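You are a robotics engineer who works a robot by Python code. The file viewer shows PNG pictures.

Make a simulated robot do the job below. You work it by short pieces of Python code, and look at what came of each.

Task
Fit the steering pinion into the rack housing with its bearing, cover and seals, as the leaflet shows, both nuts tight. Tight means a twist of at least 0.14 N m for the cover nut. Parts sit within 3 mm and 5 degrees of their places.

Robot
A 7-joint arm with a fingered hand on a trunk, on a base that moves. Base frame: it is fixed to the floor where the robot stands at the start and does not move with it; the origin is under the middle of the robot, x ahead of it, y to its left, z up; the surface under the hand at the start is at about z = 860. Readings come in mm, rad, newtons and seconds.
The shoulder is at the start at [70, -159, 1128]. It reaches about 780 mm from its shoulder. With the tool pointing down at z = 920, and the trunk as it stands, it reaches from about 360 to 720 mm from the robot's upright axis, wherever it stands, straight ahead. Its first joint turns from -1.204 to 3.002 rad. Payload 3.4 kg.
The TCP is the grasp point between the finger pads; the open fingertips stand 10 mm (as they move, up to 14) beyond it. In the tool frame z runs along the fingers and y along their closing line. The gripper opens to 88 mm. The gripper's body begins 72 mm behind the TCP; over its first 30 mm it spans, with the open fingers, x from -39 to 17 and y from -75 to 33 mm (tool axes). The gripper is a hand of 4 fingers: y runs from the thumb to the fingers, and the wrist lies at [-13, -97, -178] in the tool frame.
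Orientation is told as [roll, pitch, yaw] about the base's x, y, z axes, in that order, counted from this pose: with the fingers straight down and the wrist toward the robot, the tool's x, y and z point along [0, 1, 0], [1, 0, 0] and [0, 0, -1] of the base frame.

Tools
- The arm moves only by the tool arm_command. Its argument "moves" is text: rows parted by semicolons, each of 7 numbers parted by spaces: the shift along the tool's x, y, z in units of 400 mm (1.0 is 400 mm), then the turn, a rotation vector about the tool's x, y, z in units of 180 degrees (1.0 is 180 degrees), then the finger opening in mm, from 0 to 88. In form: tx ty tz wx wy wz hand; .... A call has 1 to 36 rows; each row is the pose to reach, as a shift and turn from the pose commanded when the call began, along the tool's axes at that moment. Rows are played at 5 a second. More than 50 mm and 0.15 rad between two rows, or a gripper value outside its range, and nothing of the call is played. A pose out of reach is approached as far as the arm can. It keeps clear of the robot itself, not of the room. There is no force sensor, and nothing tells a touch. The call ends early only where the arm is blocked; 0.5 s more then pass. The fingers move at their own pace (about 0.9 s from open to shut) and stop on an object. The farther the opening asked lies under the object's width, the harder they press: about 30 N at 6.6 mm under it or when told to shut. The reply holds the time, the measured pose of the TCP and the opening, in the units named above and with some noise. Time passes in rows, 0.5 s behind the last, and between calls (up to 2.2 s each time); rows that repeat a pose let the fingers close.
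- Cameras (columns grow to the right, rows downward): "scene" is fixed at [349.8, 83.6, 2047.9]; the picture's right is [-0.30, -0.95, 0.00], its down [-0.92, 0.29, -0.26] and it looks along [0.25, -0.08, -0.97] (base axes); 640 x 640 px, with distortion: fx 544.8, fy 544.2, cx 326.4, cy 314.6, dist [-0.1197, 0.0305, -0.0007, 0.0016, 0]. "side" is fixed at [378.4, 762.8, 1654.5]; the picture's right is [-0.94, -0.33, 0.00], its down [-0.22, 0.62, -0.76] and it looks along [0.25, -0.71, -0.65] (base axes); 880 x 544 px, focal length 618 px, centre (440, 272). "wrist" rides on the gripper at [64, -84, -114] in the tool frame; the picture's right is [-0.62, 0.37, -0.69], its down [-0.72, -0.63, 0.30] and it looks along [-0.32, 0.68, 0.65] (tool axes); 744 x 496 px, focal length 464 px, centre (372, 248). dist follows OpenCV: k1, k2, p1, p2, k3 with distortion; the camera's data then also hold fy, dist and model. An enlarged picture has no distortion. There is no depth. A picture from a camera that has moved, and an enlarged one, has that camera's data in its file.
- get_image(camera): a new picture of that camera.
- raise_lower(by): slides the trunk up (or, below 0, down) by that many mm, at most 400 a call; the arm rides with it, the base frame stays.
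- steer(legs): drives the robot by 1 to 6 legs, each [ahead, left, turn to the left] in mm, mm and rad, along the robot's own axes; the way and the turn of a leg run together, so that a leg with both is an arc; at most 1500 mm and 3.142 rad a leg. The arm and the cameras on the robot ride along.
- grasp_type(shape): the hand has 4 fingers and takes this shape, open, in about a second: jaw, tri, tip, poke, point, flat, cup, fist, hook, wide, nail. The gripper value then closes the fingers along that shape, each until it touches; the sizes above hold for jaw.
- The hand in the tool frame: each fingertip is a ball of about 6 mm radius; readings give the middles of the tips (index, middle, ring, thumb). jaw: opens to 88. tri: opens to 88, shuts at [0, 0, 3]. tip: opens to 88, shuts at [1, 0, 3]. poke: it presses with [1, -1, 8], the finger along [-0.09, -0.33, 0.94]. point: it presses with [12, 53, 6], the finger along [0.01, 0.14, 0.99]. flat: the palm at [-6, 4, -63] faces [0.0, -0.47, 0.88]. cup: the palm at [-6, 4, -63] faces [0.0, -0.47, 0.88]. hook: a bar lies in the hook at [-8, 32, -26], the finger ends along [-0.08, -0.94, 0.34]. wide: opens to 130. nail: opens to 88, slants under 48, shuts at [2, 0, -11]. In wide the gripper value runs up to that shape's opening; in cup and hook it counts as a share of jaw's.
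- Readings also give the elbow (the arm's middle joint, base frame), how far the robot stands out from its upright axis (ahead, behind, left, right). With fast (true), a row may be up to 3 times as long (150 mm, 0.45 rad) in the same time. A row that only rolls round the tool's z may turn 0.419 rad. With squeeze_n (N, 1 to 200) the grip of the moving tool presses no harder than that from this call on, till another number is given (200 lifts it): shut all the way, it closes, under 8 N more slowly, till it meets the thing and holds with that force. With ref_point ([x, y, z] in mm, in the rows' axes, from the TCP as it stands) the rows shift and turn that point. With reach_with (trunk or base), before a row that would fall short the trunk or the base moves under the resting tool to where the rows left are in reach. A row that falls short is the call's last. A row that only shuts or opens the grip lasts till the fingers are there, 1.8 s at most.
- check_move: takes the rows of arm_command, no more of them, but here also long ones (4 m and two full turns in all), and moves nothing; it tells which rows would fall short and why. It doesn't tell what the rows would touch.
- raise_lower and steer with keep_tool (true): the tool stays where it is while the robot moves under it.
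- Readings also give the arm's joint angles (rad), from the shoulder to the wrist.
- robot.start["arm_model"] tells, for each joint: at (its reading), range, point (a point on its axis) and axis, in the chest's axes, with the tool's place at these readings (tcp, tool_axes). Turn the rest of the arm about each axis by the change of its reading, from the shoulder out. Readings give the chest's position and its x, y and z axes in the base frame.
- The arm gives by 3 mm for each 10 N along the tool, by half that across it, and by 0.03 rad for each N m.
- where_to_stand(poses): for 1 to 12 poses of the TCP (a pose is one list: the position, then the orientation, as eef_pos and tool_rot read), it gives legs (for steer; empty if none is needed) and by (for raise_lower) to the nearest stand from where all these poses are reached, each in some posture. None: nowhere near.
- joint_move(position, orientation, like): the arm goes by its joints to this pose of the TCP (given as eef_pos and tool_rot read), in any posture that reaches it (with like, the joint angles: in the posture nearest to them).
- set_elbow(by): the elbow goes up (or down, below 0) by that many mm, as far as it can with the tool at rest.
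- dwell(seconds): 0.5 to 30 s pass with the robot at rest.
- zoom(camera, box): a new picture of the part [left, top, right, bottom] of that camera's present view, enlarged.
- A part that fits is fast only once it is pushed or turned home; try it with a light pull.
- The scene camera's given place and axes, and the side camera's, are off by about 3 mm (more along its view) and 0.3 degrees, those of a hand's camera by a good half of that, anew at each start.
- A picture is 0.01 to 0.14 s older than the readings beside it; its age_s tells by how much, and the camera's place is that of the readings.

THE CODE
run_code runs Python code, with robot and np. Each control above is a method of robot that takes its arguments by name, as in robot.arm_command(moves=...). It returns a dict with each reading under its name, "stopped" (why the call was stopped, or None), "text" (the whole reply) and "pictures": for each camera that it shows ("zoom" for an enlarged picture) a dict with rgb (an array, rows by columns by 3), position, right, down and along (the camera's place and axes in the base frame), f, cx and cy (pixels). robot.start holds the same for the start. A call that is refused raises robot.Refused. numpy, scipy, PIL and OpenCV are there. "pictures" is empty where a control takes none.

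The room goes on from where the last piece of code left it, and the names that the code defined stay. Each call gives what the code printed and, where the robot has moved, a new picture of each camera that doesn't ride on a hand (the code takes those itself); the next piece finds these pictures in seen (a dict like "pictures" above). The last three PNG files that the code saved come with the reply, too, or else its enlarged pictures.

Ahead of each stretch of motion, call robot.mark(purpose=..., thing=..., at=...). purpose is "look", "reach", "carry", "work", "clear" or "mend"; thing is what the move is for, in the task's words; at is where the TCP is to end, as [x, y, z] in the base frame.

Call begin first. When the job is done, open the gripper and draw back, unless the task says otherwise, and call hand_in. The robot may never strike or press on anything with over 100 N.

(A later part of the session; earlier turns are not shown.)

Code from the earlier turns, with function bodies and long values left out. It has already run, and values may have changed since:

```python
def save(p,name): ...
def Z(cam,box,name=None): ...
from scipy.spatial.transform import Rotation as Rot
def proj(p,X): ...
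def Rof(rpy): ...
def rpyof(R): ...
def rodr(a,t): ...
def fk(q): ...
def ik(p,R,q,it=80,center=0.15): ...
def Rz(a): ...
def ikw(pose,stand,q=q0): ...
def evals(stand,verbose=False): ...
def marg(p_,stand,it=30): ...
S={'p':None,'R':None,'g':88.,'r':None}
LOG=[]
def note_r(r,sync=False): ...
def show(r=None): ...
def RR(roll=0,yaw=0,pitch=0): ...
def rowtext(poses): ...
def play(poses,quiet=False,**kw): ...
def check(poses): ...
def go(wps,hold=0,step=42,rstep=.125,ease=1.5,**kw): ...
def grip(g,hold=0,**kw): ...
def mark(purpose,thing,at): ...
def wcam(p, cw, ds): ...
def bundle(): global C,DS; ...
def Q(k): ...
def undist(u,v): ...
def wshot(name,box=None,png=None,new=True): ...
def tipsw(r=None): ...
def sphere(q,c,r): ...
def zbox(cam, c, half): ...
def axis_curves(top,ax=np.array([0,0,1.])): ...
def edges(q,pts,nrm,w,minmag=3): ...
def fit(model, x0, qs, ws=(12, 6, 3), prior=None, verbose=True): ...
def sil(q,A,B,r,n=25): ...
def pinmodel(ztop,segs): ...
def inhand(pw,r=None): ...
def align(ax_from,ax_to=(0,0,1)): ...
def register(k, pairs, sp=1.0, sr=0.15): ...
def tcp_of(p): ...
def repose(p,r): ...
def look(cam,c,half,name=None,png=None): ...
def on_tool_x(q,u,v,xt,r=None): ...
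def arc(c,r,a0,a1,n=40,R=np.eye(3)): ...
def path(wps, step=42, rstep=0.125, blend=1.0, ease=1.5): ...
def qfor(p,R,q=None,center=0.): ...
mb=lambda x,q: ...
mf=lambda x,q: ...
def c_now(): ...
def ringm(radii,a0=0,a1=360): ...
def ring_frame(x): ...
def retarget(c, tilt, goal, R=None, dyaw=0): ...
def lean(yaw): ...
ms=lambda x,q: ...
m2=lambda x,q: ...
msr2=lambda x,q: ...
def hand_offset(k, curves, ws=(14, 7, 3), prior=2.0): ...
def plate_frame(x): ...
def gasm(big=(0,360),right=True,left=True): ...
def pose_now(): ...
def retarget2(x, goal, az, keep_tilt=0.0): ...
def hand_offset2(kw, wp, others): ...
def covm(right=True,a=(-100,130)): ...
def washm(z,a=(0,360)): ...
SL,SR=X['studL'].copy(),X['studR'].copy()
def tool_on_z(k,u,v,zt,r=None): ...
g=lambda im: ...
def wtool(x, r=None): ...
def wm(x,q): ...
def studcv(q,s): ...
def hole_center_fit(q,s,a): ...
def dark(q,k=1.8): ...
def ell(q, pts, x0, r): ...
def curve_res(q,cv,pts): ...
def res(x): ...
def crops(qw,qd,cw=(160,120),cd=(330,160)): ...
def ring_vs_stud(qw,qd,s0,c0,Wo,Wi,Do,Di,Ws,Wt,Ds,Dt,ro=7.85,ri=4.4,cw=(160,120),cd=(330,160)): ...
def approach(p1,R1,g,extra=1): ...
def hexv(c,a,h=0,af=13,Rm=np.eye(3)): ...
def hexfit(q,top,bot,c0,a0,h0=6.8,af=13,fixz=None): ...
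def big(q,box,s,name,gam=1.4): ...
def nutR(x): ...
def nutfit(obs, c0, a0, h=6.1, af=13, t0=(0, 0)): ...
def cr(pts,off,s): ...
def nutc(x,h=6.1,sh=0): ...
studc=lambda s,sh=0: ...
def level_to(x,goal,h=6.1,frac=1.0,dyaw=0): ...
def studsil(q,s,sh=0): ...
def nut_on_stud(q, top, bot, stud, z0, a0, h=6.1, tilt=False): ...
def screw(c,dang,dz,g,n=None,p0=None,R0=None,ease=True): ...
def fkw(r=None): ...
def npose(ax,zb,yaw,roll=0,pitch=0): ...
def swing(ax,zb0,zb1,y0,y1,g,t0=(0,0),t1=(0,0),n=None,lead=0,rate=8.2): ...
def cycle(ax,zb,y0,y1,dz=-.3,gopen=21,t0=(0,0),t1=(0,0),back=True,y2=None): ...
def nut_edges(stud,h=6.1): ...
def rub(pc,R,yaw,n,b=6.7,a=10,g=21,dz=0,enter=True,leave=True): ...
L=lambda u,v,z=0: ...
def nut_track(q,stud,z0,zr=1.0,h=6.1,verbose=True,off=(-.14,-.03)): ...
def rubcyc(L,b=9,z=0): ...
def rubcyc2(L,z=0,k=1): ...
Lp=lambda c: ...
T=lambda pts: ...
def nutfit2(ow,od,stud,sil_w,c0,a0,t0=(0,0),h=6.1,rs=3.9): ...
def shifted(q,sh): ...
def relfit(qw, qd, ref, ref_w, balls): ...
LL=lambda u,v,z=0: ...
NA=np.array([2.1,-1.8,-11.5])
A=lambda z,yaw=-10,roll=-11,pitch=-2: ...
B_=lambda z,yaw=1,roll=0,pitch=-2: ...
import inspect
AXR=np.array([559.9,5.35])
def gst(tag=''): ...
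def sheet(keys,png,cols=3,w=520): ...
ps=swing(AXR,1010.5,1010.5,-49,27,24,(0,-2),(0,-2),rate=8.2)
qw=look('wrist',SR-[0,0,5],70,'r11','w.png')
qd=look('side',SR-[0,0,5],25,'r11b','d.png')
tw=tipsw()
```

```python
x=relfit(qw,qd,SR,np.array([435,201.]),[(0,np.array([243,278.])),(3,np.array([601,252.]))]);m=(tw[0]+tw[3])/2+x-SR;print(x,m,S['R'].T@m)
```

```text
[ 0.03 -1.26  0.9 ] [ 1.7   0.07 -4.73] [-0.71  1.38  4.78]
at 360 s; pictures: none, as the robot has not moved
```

```python
AXR=np.array([559.5,5.35])
mark('work','right cover nut',B_(1002,-10,0,-2)[0])
play([(*B_(1009.9,27,0,-2),0),(*B_(1008.5,27,0,-2),0),(*B_(1005.5,27,0,-2),0),(*B_(1002.8,27,0,-2),0)],quiet=True,squeeze_n=12);gst('closed')
qw=look('wrist',SR-[0,0,5],70,'r12','a.png')
if 7.5<S['r']['gripper_width']<11:
    play(swing(AXR,1002,1002,27,11,0,(0,-2),(0,-2),rate=5.5),quiet=True,squeeze_n=25);gst('11')
qw=look('wrist',SR-[0,0,5],70,'r13','w.png');qd=look('side',SR-[0,0,5],25,'r13b','d.png');nut_track(qd,SR,1006.95,zr=.15)
```

```text
closed yaw 27.0 w 7.8 idx [ 3.   8.2 -9.9] thb [  2.4 -13.3 -11.3] fk excess(tool) [ 1.2  1.8 -6.4] eef err(tool) [-0.5 -0.6 -5.5]
11 yaw 11.0 w 7.2 idx [  2.8   7.3 -10.7] thb [  1.5 -12.3 -12.1] fk excess(tool) [ 0.7  1.7 -6.2] eef err(tool) [ 0.3  1.8 -4.3]
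z 1006.84 ang 49.5 score 1.88
at 364 s; pictures: scene, side, a.png, w.png, d.png
```

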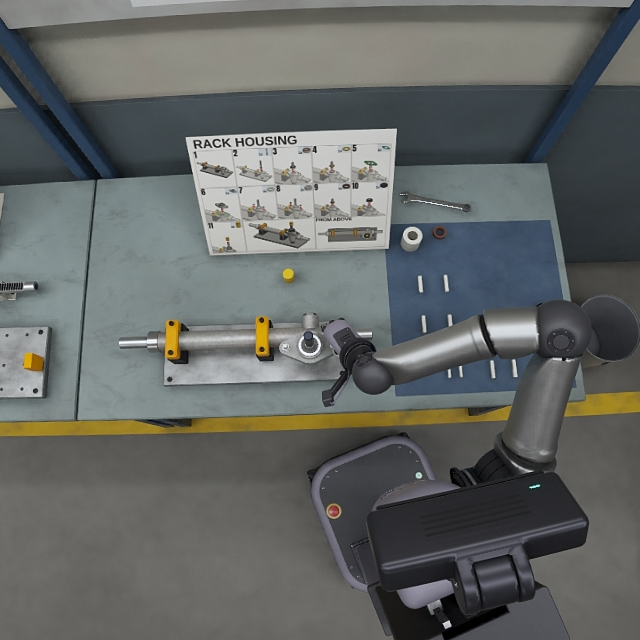

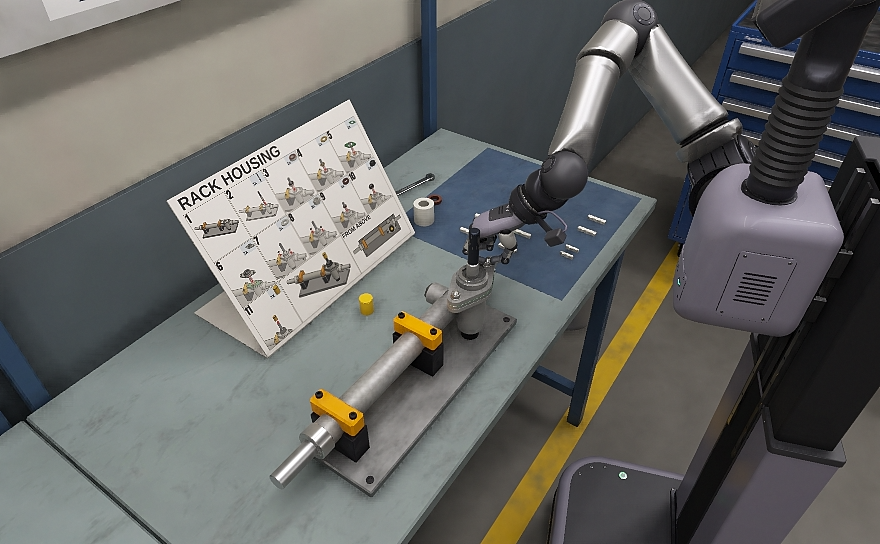

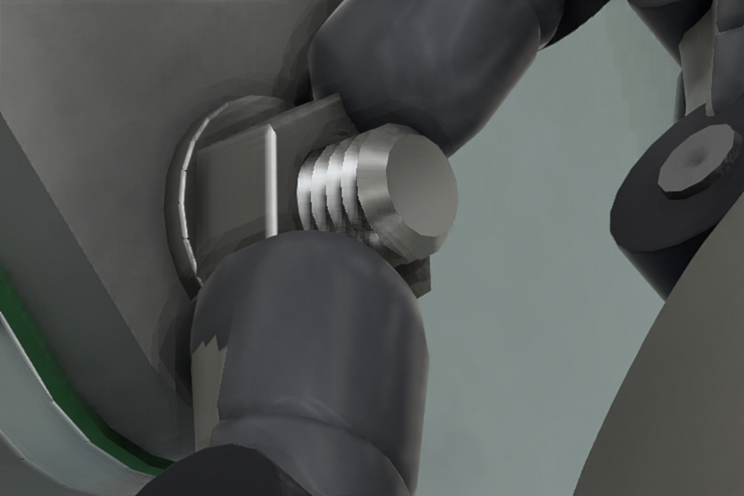

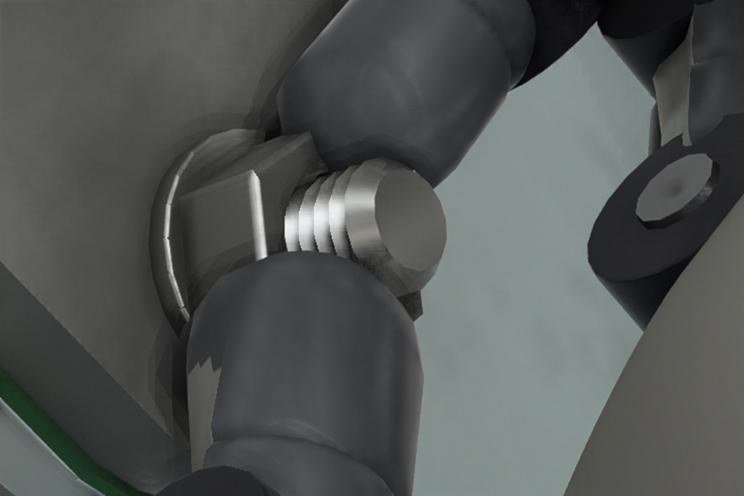

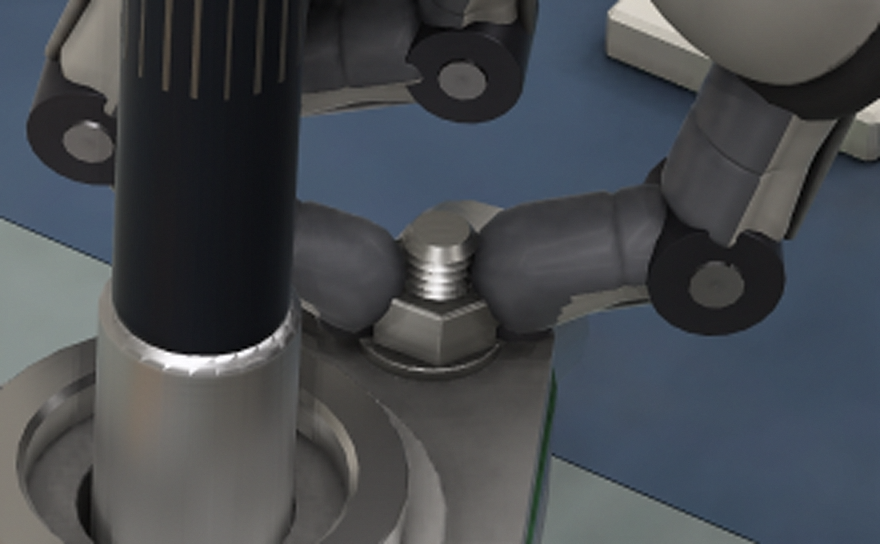

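```python
play(swing(AXR,1002,1002,11,-3,0,(0,-2),(0,-2),rate=5.5),quiet=True);gst('-3')
qw=look('wrist',SR-[0,0,5],70,'r14','w.png');qd=look('side',SR-[0,0,5],25,'r14b','d.png');nut_track(qd,SR,1006.95,zr=.15)
```

```text
-3 yaw -3.0 w 3.7 idx [  3.1   5.3 -12.4] thb [  0.5  -9.3 -12.9] fk excess(tool) [ 1.3  0.8 -3.8] eef err(tool) [ 0.3  1.  -2.5]
z 1006.88 ang 40.5 score 1.40
at 367 s; pictures: scene, side, w.png, d.png
```

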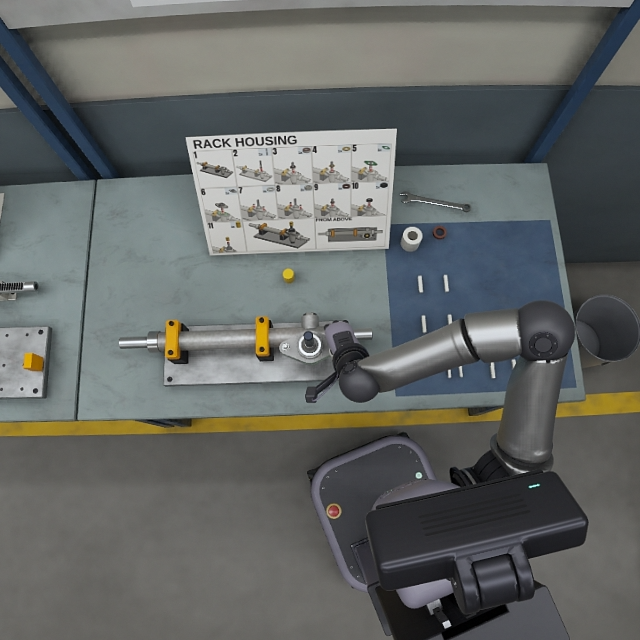

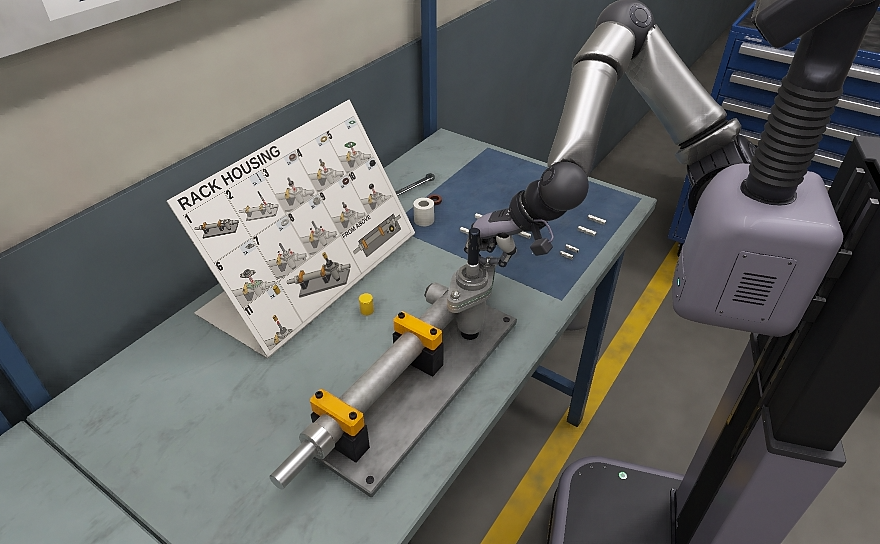

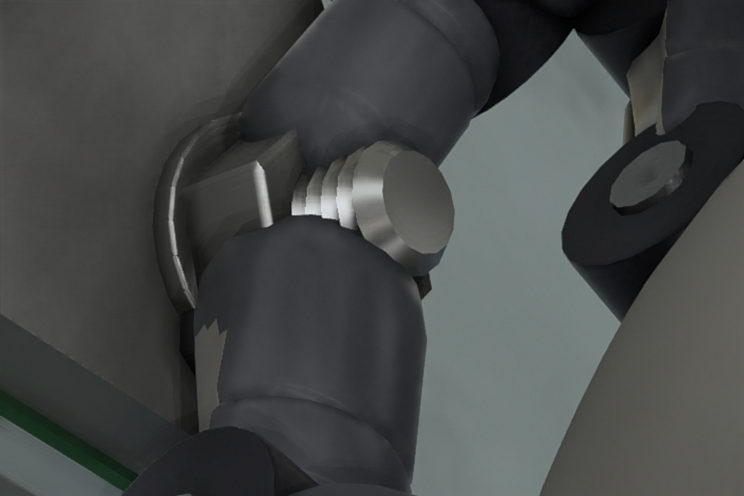

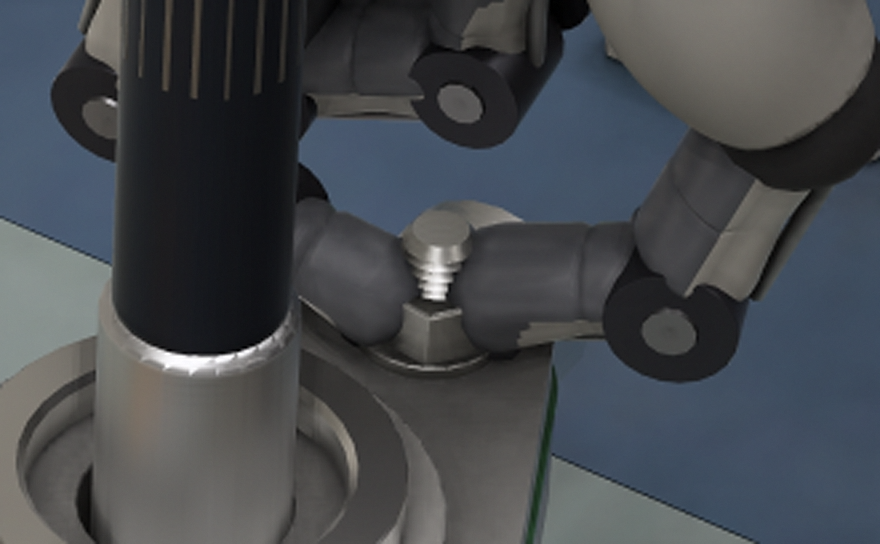

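```python
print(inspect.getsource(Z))
def avg(n=20):
    Q_=[];E=[];T=[];W=[];Tp=[]
    for i in range(n):
        r=robot.get_image(camera='wrist');Q_.append(r['joint angles']);E.append(np.r_[r['eef_pos'],r['tool_rot']]);T.append(r['t']);W.append(r['gripper_width']);Tp.append(r['fingertips'])
    Q_=np.array(Q_);E=np.array(E)
    p,R=fkw({'joint angles':Q_.mean(0)})
    print('t',T[0],T[-1],'w',W[0],W[-1],'q sd',np.round(Q_.std(0),4),'rot sd',np.round(np.degrees(E[:,3:].std(0)),3))
    a=np.degrees(Rot.from_matrix(R@S['R'].T).as_rotvec());b=np.degrees(Rot.from_matrix(Rof(E.mean(0)[3:])@S['R'].T).as_rotvec())
    print('fk rot err',np.round(a,3),'eef rot err',np.round(b,3),'pos',np.round(p-S['p'],2),np.round(E.mean(0)[:3]-S['p'],2),'tips',np.round(np.mean(Tp,0)[[0,3]],2).tolist())
    return Q_.mean(0),E.mean(0)
a1=avg(4)
```

```text
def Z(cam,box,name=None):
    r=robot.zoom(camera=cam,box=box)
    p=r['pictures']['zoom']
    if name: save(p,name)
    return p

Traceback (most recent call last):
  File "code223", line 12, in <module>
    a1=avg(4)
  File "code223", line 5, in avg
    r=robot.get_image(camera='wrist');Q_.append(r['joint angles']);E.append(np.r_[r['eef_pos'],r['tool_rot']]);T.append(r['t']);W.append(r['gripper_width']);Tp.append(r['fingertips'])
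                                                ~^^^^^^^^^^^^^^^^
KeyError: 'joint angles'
at 369 s; pictures: none, as the robot has not moved
```

```python
r=robot.get_image(camera='wrist');print({k:v for k,v in r.items() if k!='pictures'});print({k:v for k,v in r['pictures']['wrist'].items() if k!='rgb'})
r=robot.get_image(camera='wrist');print({k:v for k,v in r['pictures']['wrist'].items() if k!='rgb'})
print(S['r']['text'])
qw=look('wrist',SR-[0,0,5],70,'r15','w.png')
```

```text
{'stopped': None, 'text': 'taken', 'taken': ''}
{'position': array([ 476.3,   72.8, 1104. ]), 'right': array([ 0.31, -0.64,  0.7 ]), 'down': array([-0.65, -0.68, -0.34]), 'along': array([ 0.7 , -0.35, -0.63]), 'f': 464.5, 'cx': 372.0, 'cy': 248.0, 'age_s': 0.03}
{'position': array([ 476.3,   72.5, 1105.2]), 'right': array([ 0.31, -0.64,  0.7 ]), 'down': array([-0.65, -0.68, -0.34]), 'along': array([ 0.7 , -0.35, -0.62]), 'f': 464.5, 'cx': 372.0, 'cy': 248.0, 'age_s': 0.047}
t: 365.8
eef_pos: [562.5, 3.4, 993.1]
tool_rot: [0.007, -0.043, -0.049]
gripper_width: 3.7
shape: nail
fingertips: [[3.1, 5.3, -12.4], [-8.0, -1.7, -49.5], [-21.5, -4.3, -54.7], [0.5, -9.3, -12.9]]
joint angles: [2.365, 0.391, 1.004, 2.234, 1.337, 1.169, -1.176]
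elbow: [427.6, -258.8, 1306.7]
joints allow a turn about the tool's z of: [5.411, -1.222]
trunk travel left (down, up): [-750.0, 90.0]
robot x, y, heading: [141.7, -44.3, 0.077]
stands out: [465.0, 258.0, 262.0, 312.0]
chest position: [141.3, -40.7, 1126.2]
chest axes: [[0.9969, 0.0785, -0.0002], [-0.0785, 0.9969, 0.0007], [0.0003, -0.0007, 1.0]]
at 372 s; pictures: w.png
```

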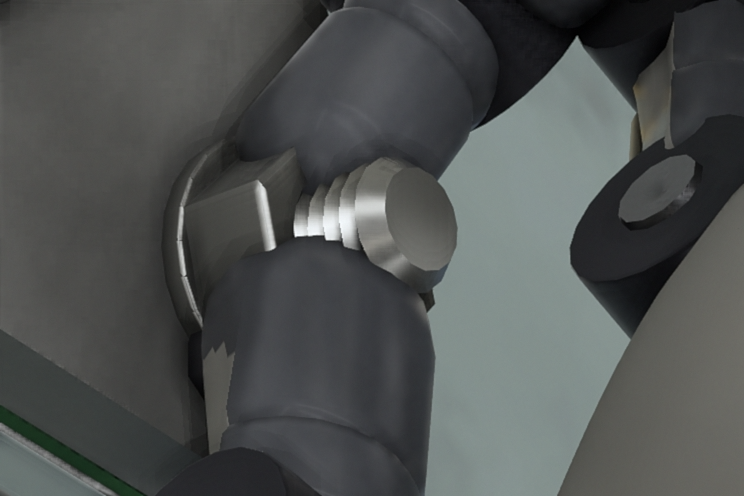

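```python
play(swing(AXR,1002,1002,-3,-17,0,(0,-2),(0,-2),rate=7.5),quiet=True);gst('-17')
qw=look('wrist',SR-[0,0,5],70,'r16','w.png');qd=look('side',SR-[0,0,5],25,'r16b','d.png');nut_track(qd,SR,1006.95,zr=.15)
F16=robot.get_image(camera='wrist')['pictures']['wrist'];save(F16,'f.png');R16=dict(S['r'])
print(np.degrees(Rot.from_matrix(fkw()[1]@S['R'].T).as_rotvec()))
```

```text
-17 yaw -17.0 w 0.6 idx [  4.    5.  -11.1] thb [ -1.9  -9.2 -13.4] fk excess(tool) [ 1.5  0.6 -2.6] eef err(tool) [ 0.3  1.7 -3. ]
z 1006.82 ang 36.5 score 1.49
[ 0.3  -0.57  0.61]
at 377 s; pictures: scene, side, w.png, d.png, f.png
```

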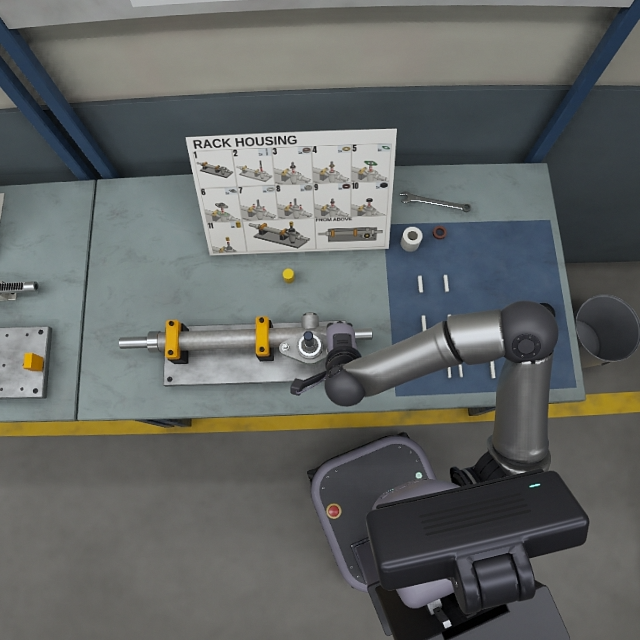

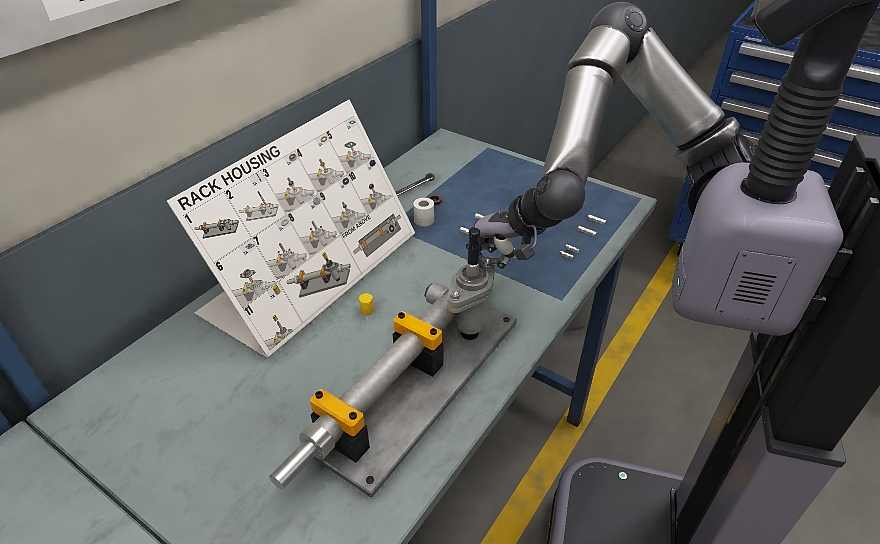

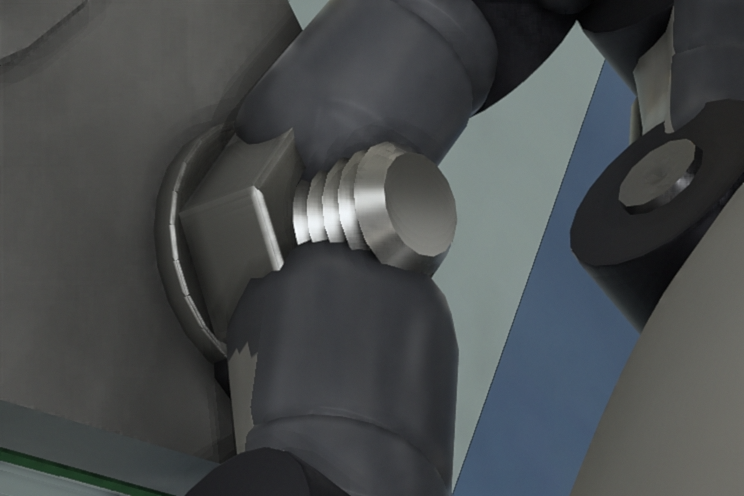

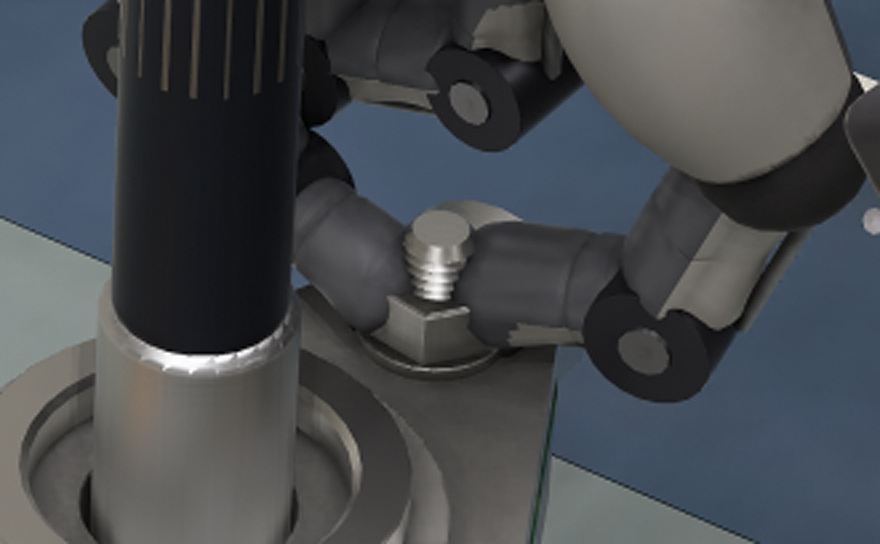

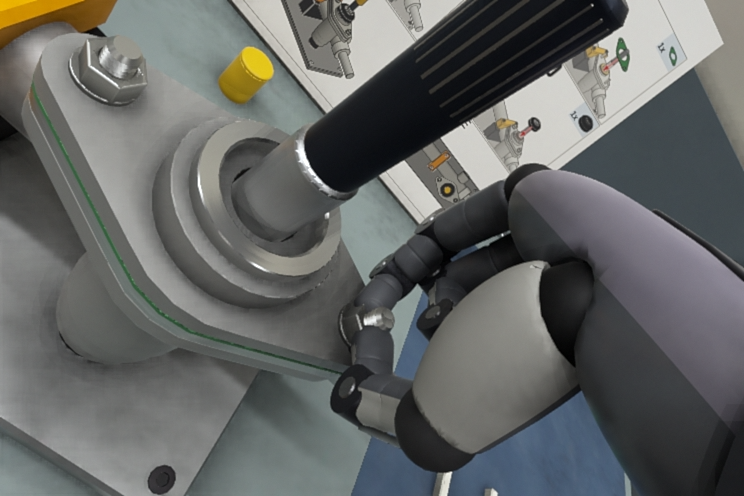

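```python
F16b=robot.get_image(camera='wrist')['pictures']['wrist']
mark('clear','right cover nut',B_(1010,-17,0,-2)[0])
play([(*B_(1004,-17,0,-2),24),(*B_(1007,-17,0,-2),24),(*B_(1010,-17,0,-2),24)],quiet=True);gst('open')
print(np.degrees(Rot.from_matrix(fkw()[1]@S['R'].T).as_rotvec()))
print(R16['joint angles'],S['r']['joint angles'])
print(np.degrees(R16['tool_rot']),np.degrees(S['r']['tool_rot']))
F17=robot.get_image(camera='wrist')['pictures']['wrist'];save(F17,'f.png');R17=dict(S['r'])
qd=look('side',SR,22,'r17b','d.png');nut_track(qd,SR,1006.95,zr=.15)
```

```text
open yaw -17.0 w 24.8 idx [  1.5  18.  -10.4] thb [  0.8 -18.3 -11.8] fk excess(tool) [ 0.1 -0.5  0.4] eef err(tool) [ 1.5 -0.6 -1. ]
[ 0.06 -0.04 -0.08]
[2.344, 0.302, 1.033, 2.168, 1.44, 1.307, -0.991] [2.354, 0.305, 1.042, 2.161, 1.47, 1.318, -1.005]
[  0.57  -2.52 -16.5 ] [  0.23  -2.01 -17.07]
z 1006.97 ang 36.0 score 3.10
at 378 s; pictures: scene, side, f.png, d.png
```

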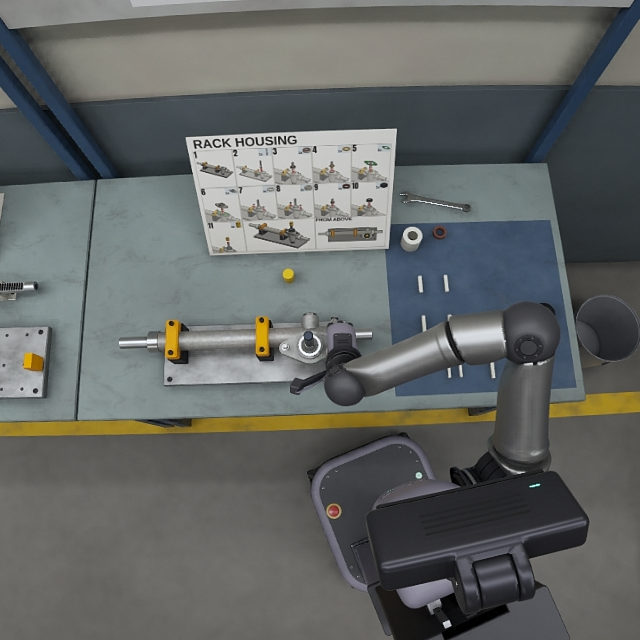

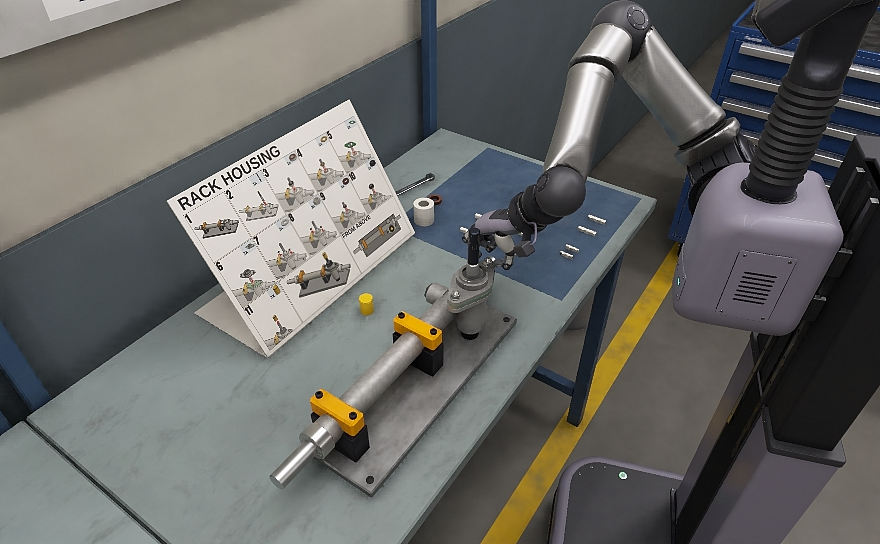

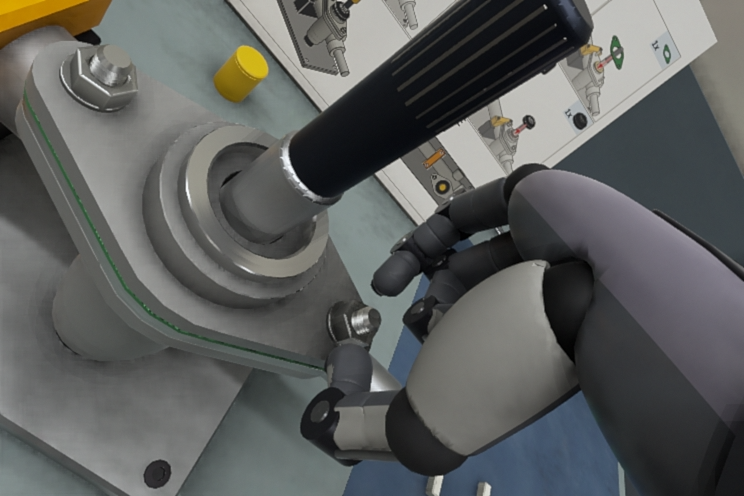

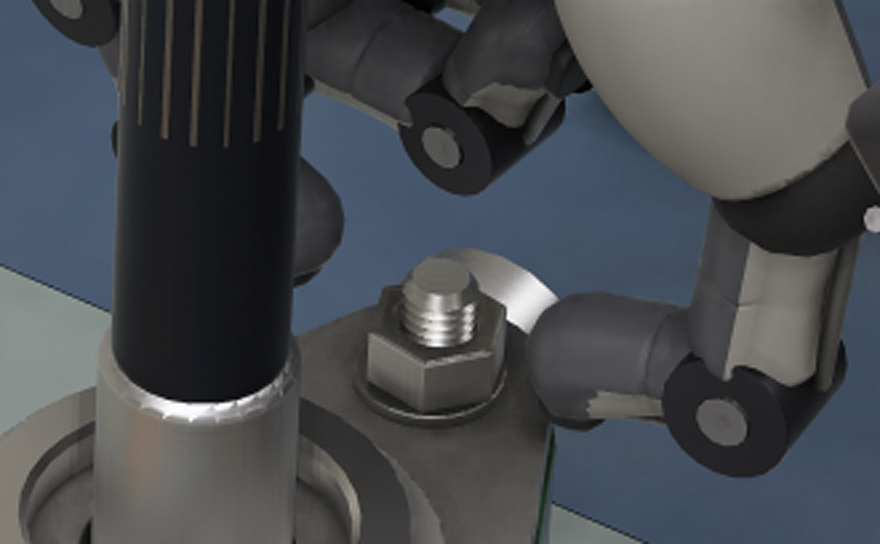

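```python
for i in range(len(LOG)-32,len(LOG)):
    r=LOG[i]
    if 'joint angles' not in r: continue
    p,R=fkw(r);t=np.array(r['fingertips'])
    print(i,r['t'],r['shape'],'w',r['gripper_width'],'fk',np.round(np.degrees(rpyof(R)),2),'eef',np.round(np.degrees(r['tool_rot']),2),'pinch',np.round(p+R@NA,1),'i',t[0],'t',t[3])
```

```text
132 315.9 nail w 7.8 fk [-13.07  -2.47  20.04] eef [-12.95  -2.52  19.94] pinch [ 583.6   98.6 1008.6] i [  3.    8.9 -10.9] t [  0.5 -13.2 -12. ]
133 317.7 nail w 6.5 fk [-10.87  -2.48 -11.65] eef [-10.83  -2.41 -11.69] pinch [ 585.1   99.7 1007.8] i [  3.7   6.3 -11.7] t [  1.1 -10.2 -13.2]
134 319.6 nail w 21.7 fk [-11.61  -2.45  14.13] eef [-11.4   -2.29  14.15] pinch [ 583.7   96.7 1010.5] i [  2.   16.9 -10.9] t [  2.1 -16.8 -10.6]
135 321.8 nail w 10.2 fk [-11.41  -2.54  14.22] eef [-11.23  -2.64  14.15] pinch [ 584.6   98.1 1007.8] i [  3.    9.3 -11.3] t [  1.2 -12.9 -13.2]
136 323.2 nail w 5.0 fk [-11.43  -2.42   2.2 ] eef [-11.17  -2.46   2.12] pinch [ 584.4   98.  1007.8] i [  3.    6.7 -10.6] t [  0.1  -8.7 -12.1]
137 324.4 nail w 4.1 fk [-11.23  -2.36 -10.57] eef [-11.12  -2.29 -10.6 ] pinch [ 584.8   98.4 1008.1] i [  3.6   7.4 -10.8] t [ -0.6  -9.3 -13.9]
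138 325.4 nail w 4.0 fk [-10.83  -2.29 -23.28] eef [-10.94  -2.35 -23.38] pinch [ 584.9   98.6 1008.7] i [  3.6   7.4 -10.8] t [ -1.8  -9.  -13.3]
139 326.5 nail w 3.0 fk [-10.97  -2.17 -34.89] eef [-11.12  -2.29 -34.72] pinch [ 585.4   98.4 1008.6] i [  3.6   7.4 -10.8] t [ -1.8  -9.  -13.3]
140 327.5 nail w 22.9 fk [-11.42  -2.06 -34.91] eef [-11.52  -2.12 -35.01] pinch [ 583.8   97.6 1010.6] i [  1.9  18.2 -10.3] t [ -0.2 -16.9 -12.5]
141 329.1 nail w 22.6 fk [ -9.03  -2.16 -12.1 ] eef [ -8.77  -2.12 -12.09] pinch [ 583.7  102.  1129.1] i [  1.5  17.  -10.6] t [  1.8 -17.5 -11.6]
142 330.7 nail w 22.6 fk [-10.99  -2.3  -10.05] eef [-10.94  -2.18 -10.14] pinch [ 582.8   96.5 1010.3] i [  1.5  17.  -10.6] t [  1.8 -17.5 -11.6]
143 332.4 nail w 7.7 fk [-10.73  -2.35 -10.02] eef [-10.6   -2.23 -10.03] pinch [ 584.7   97.5 1005.9] i [  3.6   5.  -12.6] t [  2.   -9.1 -12.6]
144 334.6 nail w 0.0 fk [-13.36  -2.27 -46.76] eef [-13.41  -2.18 -46.87] pinch [ 587.2   99.4 1011.4] i [  5.   -3.6 -16. ] t [ -0.8   4.  -18.2]
145 335.8 nail w 2.5 fk [-13.8   -2.31 -46.86] eef [-13.92  -2.23 -46.75] pinch [ 583.5   96.7 1016.9] i [  5.4  -0.1 -15.5] t [ -0.1   0.9 -16.7]
146 337.7 nail w 4.4 fk [-10.83  -2.27  -7.95] eef [-10.77  -2.18  -8.02] pinch [ 583.2   97.8 1023.2] i [  5.4  -0.1 -15.5] t [ -1.2   1.  -17.4]
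147 339.6 nail w 70.5 fk [-7.9  -2.28 -4.98] eef [-7.96 -2.18 -5.04] pinch [ 582.5  102.5 1140.1] i [ 0.2 40.9  3. ] t [  0.  -41.9   1.6]
148 342.1 nail w 20.2 fk [-0.17 -2.4   0.93] eef [ 0.06 -2.29  0.86] pinch [ 559.9    3.2 1009.9] i [ 1.7 16.4 -9.8] t [  2.2 -17.7 -10.9]
149 344.1 nail w 8.7 fk [ 0.08 -2.67  0.8 ] eef [ 0.23 -2.64  0.8 ] pinch [ 560.5    3.7 1008. ] i [  4.1   8.2 -11.3] t [  2.1 -12.5 -12.5]
150 346.8 nail w 0.1 fk [  0.24  -2.11 -44.98] eef [  0.17  -1.89 -45.15] pinch [ 563.     2.2 1006.4] i [  4.9  -4.2 -14.4] t [ -1.3   4.6 -18.6]
151 347.9 nail w 59.8 fk [  0.09  -2.21 -44.71] eef [  0.06  -1.95 -44.69] pinch [ 559.4    3.7 1010.4] i [-0.1 39.3 -4.5] t [  1.1 -42.1  -5. ]
152 349.7 nail w 22.4 fk [-0.06 -2.16 -3.8 ] eef [ 0.11 -2.01 -3.72] pinch [ 559.2    3.6 1010.6] i [  2.4  17.  -11.1] t [  1.  -17.9 -10.4]
153 351.6 nail w 9.0 fk [ 0.25 -2.23 -3.99] eef [ 0.34 -2.18 -4.13] pinch [ 560.1    4.4 1008.5] i [  2.9   9.5 -11.6] t [  2.  -13.5 -11.8]
154 352.9 nail w 8.3 fk [  0.4   -2.43 -17.79] eef [  0.34  -2.35 -17.88] pinch [ 560.9    4.5 1008.6] i [  2.9   9.5 -11.6] t [  1.2 -13.6 -12.4]
155 354.3 nail w 8.3 fk [  0.37  -2.16 -32.92] eef [  0.34  -2.06 -32.95] pinch [ 560.5    4.2 1008.3] i [  2.9   9.5 -11.6] t [  1.2 -13.6 -12.4]
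156 355.7 nail w 2.4 fk [  0.24  -2.21 -48.85] eef [  0.23  -2.12 -48.87] pinch [ 559.9    3.9 1005.8] i [  4.2   3.9 -11.9] t [  0.6  -9.7 -13.8]
157 357.8 nail w 23.6 fk [  0.11  -2.01 -48.86] eef [  0.11  -2.01 -48.7 ] pinch [ 559.4    3.7 1010.6] i [ 1.3 17.9 -9.2] t [  0.8 -18.2 -11.2]
158 360.5 nail w 23.6 fk [-0.3  -2.21 26.89] eef [-0.06 -2.12 26.87] pinch [ 559.7    4.4 1011.2] i [ 1.3 17.9 -9.2] t [  0.8 -18.2 -11.2]
159 362.9 nail w 7.8 fk [-0.13 -2.45 26.95] eef [ 0.   -2.41 26.7 ] pinch [ 559.7    5.4 1009.8] i [ 3.   8.2 -9.9] t [  2.4 -13.3 -11.3]
160 364.3 nail w 7.2 fk [ 0.23 -2.43 11.28] eef [ 0.23 -2.46 11.29] pinch [ 560.2    4.5 1008.9] i [  2.8   7.3 -10.7] t [  1.5 -12.3 -12.1]
161 365.8 nail w 3.7 fk [ 0.31 -2.44 -2.61] eef [ 0.4  -2.46 -2.81] pinch [ 559.5    4.8 1006.4] i [  3.1   5.3 -12.4] t [  0.5  -9.3 -12.9]
162 374.9 nail w 0.6 fk [  0.45  -2.46 -16.41] eef [  0.57  -2.52 -16.5 ] pinch [ 559.7    4.9 1005.3] i [  4.    5.  -11.1] t [ -1.9  -9.2 -13.4]
163 378.1 nail w 24.8 fk [  0.07  -2.02 -17.08] eef [  0.23  -2.01 -17.07] pinch [ 558.5    3.9 1010.2] i [  1.5  18.  -10.4] t [  0.8 -18.3 -11.8]
at 378 s; pictures: none, as the robot has not moved
```

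```python
mark('work','right cover nut',B_(1002,-18,0,-2)[0])
ps=swing(AXR,1010.2,1010.0,-17,6,24,(0,-2),(0,-2),rate=8.2)
play(ps+[(*B_(1009.9,6,0,-2),0),(*B_(1008.5,6,0,-2),0),(*B_(1005.5,6,0,-2),0),(*B_(1002.8,6,0,-2),0)],quiet=True,squeeze_n=12);gst('closed')
def yawerr(): print('   rot err',np.round(np.degrees(S['R'].T@Rot.from_matrix(fkw()[1]@S['R'].T).as_rotvec()),2))
yawerr()
if 6.5<S['r']['gripper_width']<11:
    play(swing(AXR,1002,1002,6,-12,0,(0,-2),(0,-2),rate=6),quiet=True,squeeze_n=27);gst('-12');yawerr()
qw=look('wrist',SR-[0,0,5],70,'r18','w.png');qd=look('side',SR-[0,0,5],25,'r18b','d.png');nut_track(qd,SR,1006.95,zr=.15)
```

```text
closed yaw 6.0 w 6.6 idx [  4.    5.2 -12. ] thb [  2.9 -10.3 -12.3] fk excess(tool) [ 0.7  0.7 -1.5] eef err(tool) [-0.8  1.6 -1.5]
   rot err [-0.48  0.05 -0.11]
-12 yaw -12.0 w 2.5 idx [  3.7   3.7 -11.6] thb [ -0.5  -9.2 -13.9] fk excess(tool) [ 0.5  1.1 -2.6] eef err(tool) [ 0.1  2.1 -2.7]
   rot err [-0.68  0.11 -0.27]
z 1006.80 ang 36.5 score 1.52
at 384 s; pictures: scene, side, w.png, d.png
```

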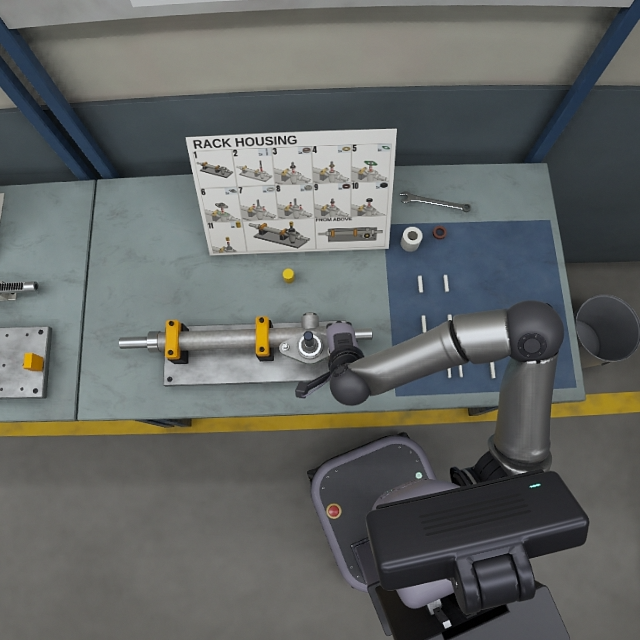

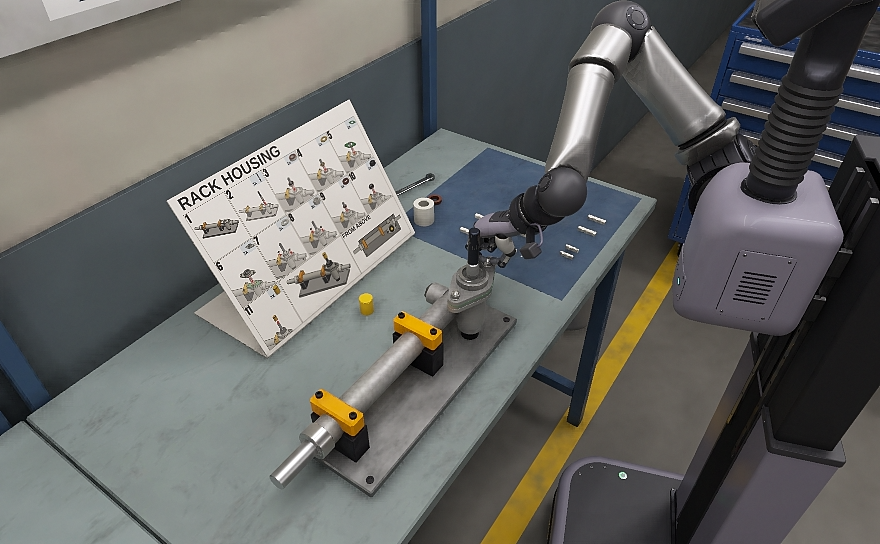

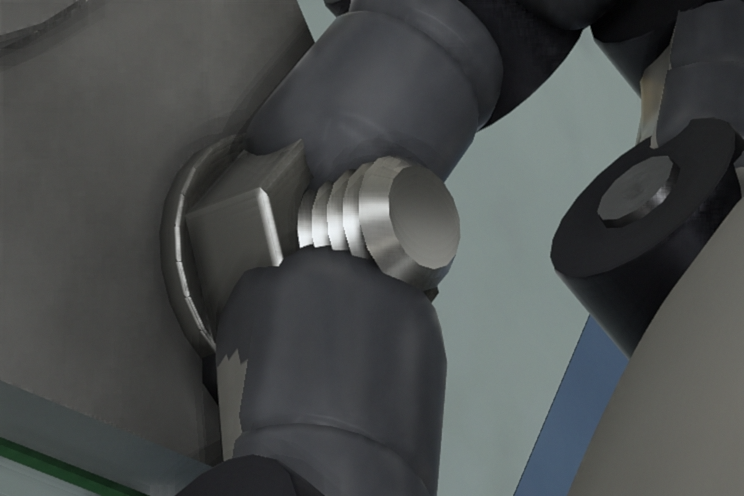

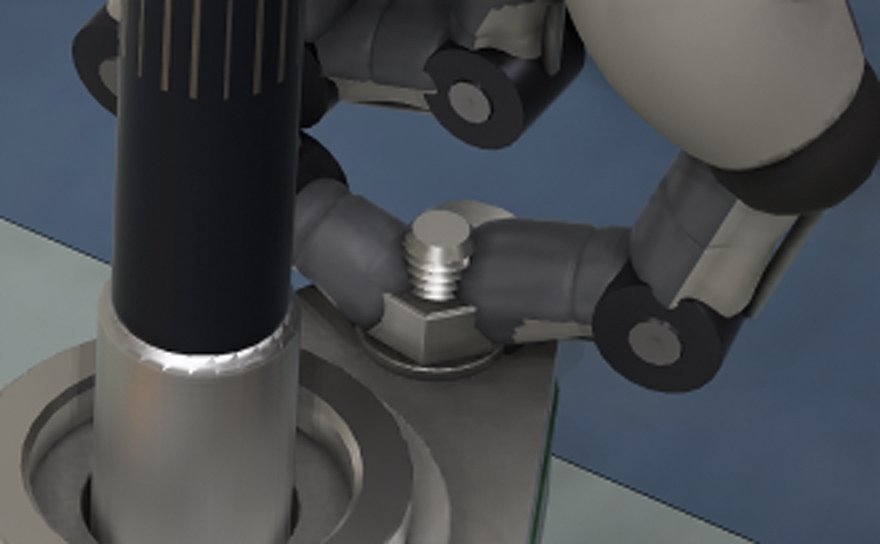

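```python
def BS(ax,z,yaw,sx,roll=0,pitch=-2):
    p,R=npose(ax,z,yaw,roll,pitch);x=np.array([-np.sin(np.radians(yaw)),np.cos(np.radians(yaw)),0]);return p+sx*x,R
gst('before')
play([(*BS(AXR,1002,-12,-1.5),0),(*BS(AXR,1002,-12,-3),0),(*BS(AXR,1002,-12,-4),0)],quiet=True,squeeze_n=22);gst('shift');yawerr()
qw=look('wrist',SR-[0,0,5],70,'r19','w.png');qd=look('side',SR-[0,0,5],25,'r19b','d.png');nut_track(qd,SR,1006.95,zr=.15)
```

```text
before yaw -12.0 w 2.5 idx [  3.7   3.7 -11.6] thb [ -0.5  -9.2 -13.9] fk excess(tool) [ 0.5  1.1 -2.6] eef err(tool) [ 0.1  2.1 -2.7]
shift yaw -12.0 w 0.0 idx [  4.2  -1.5 -13. ] thb [  2.2   3.1 -16.9] fk excess(tool) [ 0.7  3.2 -3.3] eef err(tool) [ 0.2  5.  -1.7]
   rot err [-0.37  0.13  0.03]
z 1006.84 ang 38.5 score 2.86
at 388 s; pictures: scene, side, w.png, d.png
```

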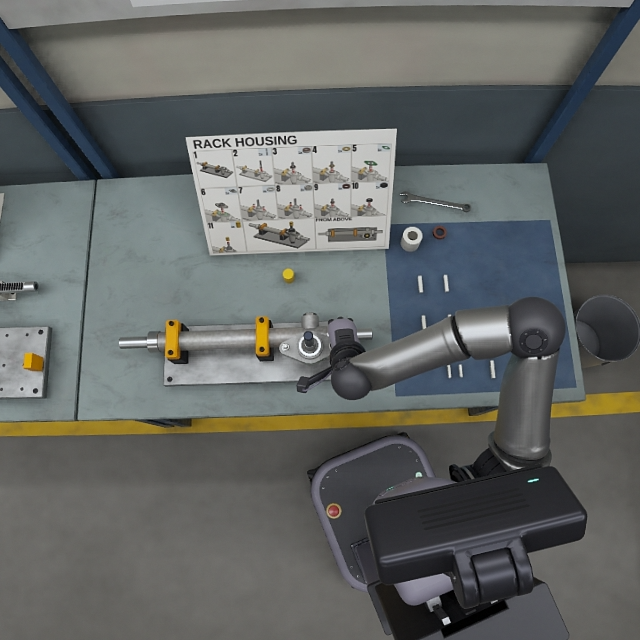

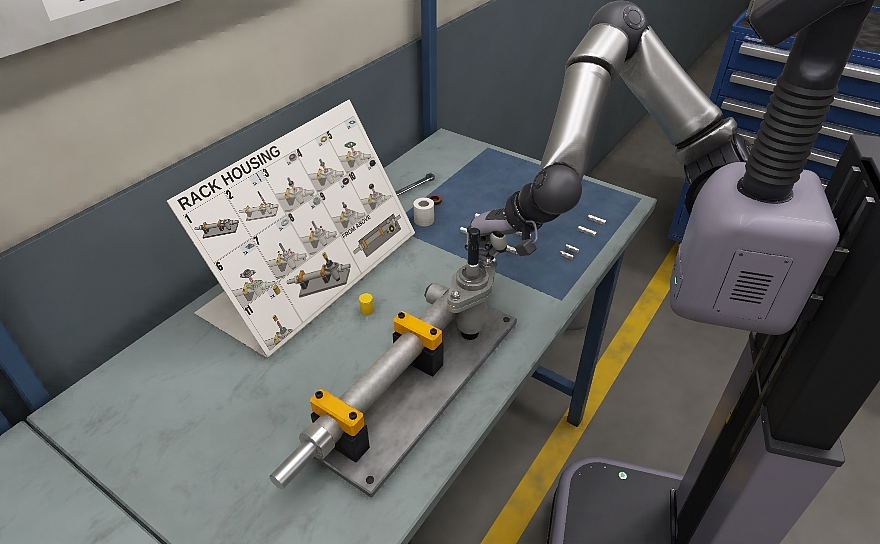

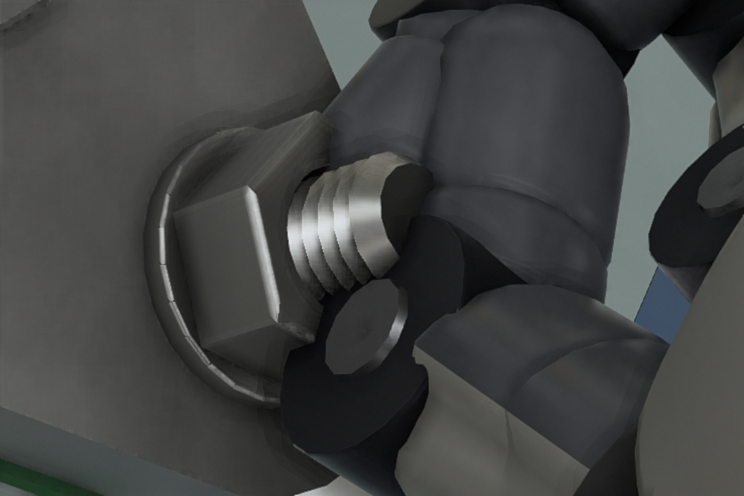

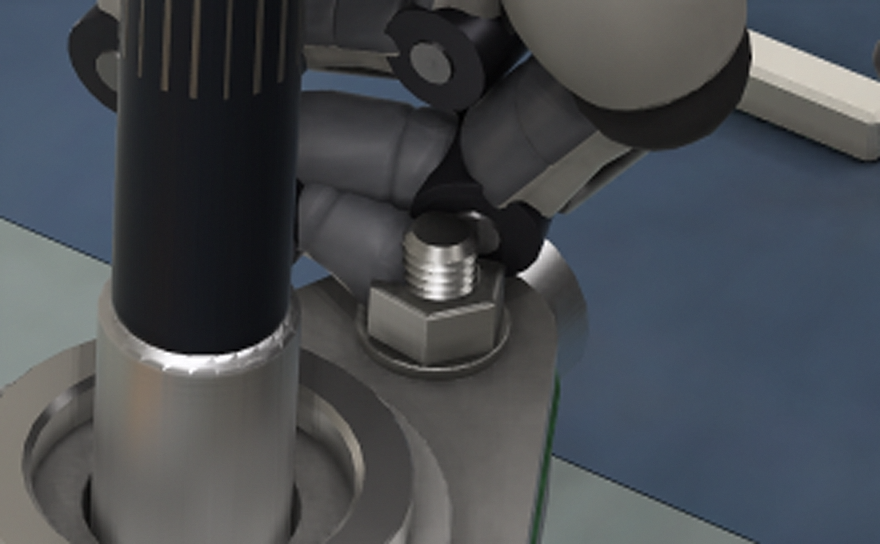

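```python
mark('mend','right cover nut',B_(1009.8,8,0,-2)[0])
play([(*BS(AXR,1006,-12,-3),60),(*BS(AXR,1011,-12,-1),60)],quiet=True,squeeze_n=30);gst('open')
assert S['r']['gripper_width']>50
AXR=np.array([559.6,5.3])
ps=swing(AXR,1012.5,1012,-12,8,23,(0,-2),(0,-2),rate=5);ps[-1]=(*B_(1009.8,8,0,-2),23)
play(ps,quiet=True);gst();yawerr()
qw=look('wrist',SR-[0,0,5],70,'r20','w.png');qd=look('side',SR-[0,0,5],25,'r20b','d.png');nut_track(qd,SR,1006.95,zr=.15)
tw=tipsw();print(np.round(tw,1))
print(proj(qw,tw[0]),proj(qw,tw[3]),proj(qw,SR))
print(proj(qd,tw[0]),proj(qd,tw[3]),proj(qd,SR))
q=look('wrist',tw[0],32,'nailw','a.png')
```

```text
open yaw -12.0 w 59.2 idx [ 0.1 36.4 -4.3] thb [  0.4 -36.6  -4.7] fk excess(tool) [-1.  -0.3  1.2] eef err(tool) [ 0.1 -0.2  2.3]
 yaw 8.0 w 20.5 idx [  1.7  14.6 -11.4] thb [  2.3 -15.4 -12. ] fk excess(tool) [ 0.9 -0.3 -1.2] eef err(tool) [ 0.3 -0.1  1.9]
   rot err [-0.38 -0.01 -0.28]
z 1006.91 ang 45.0 score 3.11
[[ 575.7    7.5 1008.5]
 [ 557.7   -3.8 1037.2]
 [ 557.   -17.8 1043.3]
 [ 546.     3.8 1007.9]]
[472.11  35.02] [281.89 405.21] [450.21 214.16]
[281.93 247.69] [572.41 292.28] [439.29 228.33]
at 391 s; pictures: scene, side, w.png, d.png, a.png
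```

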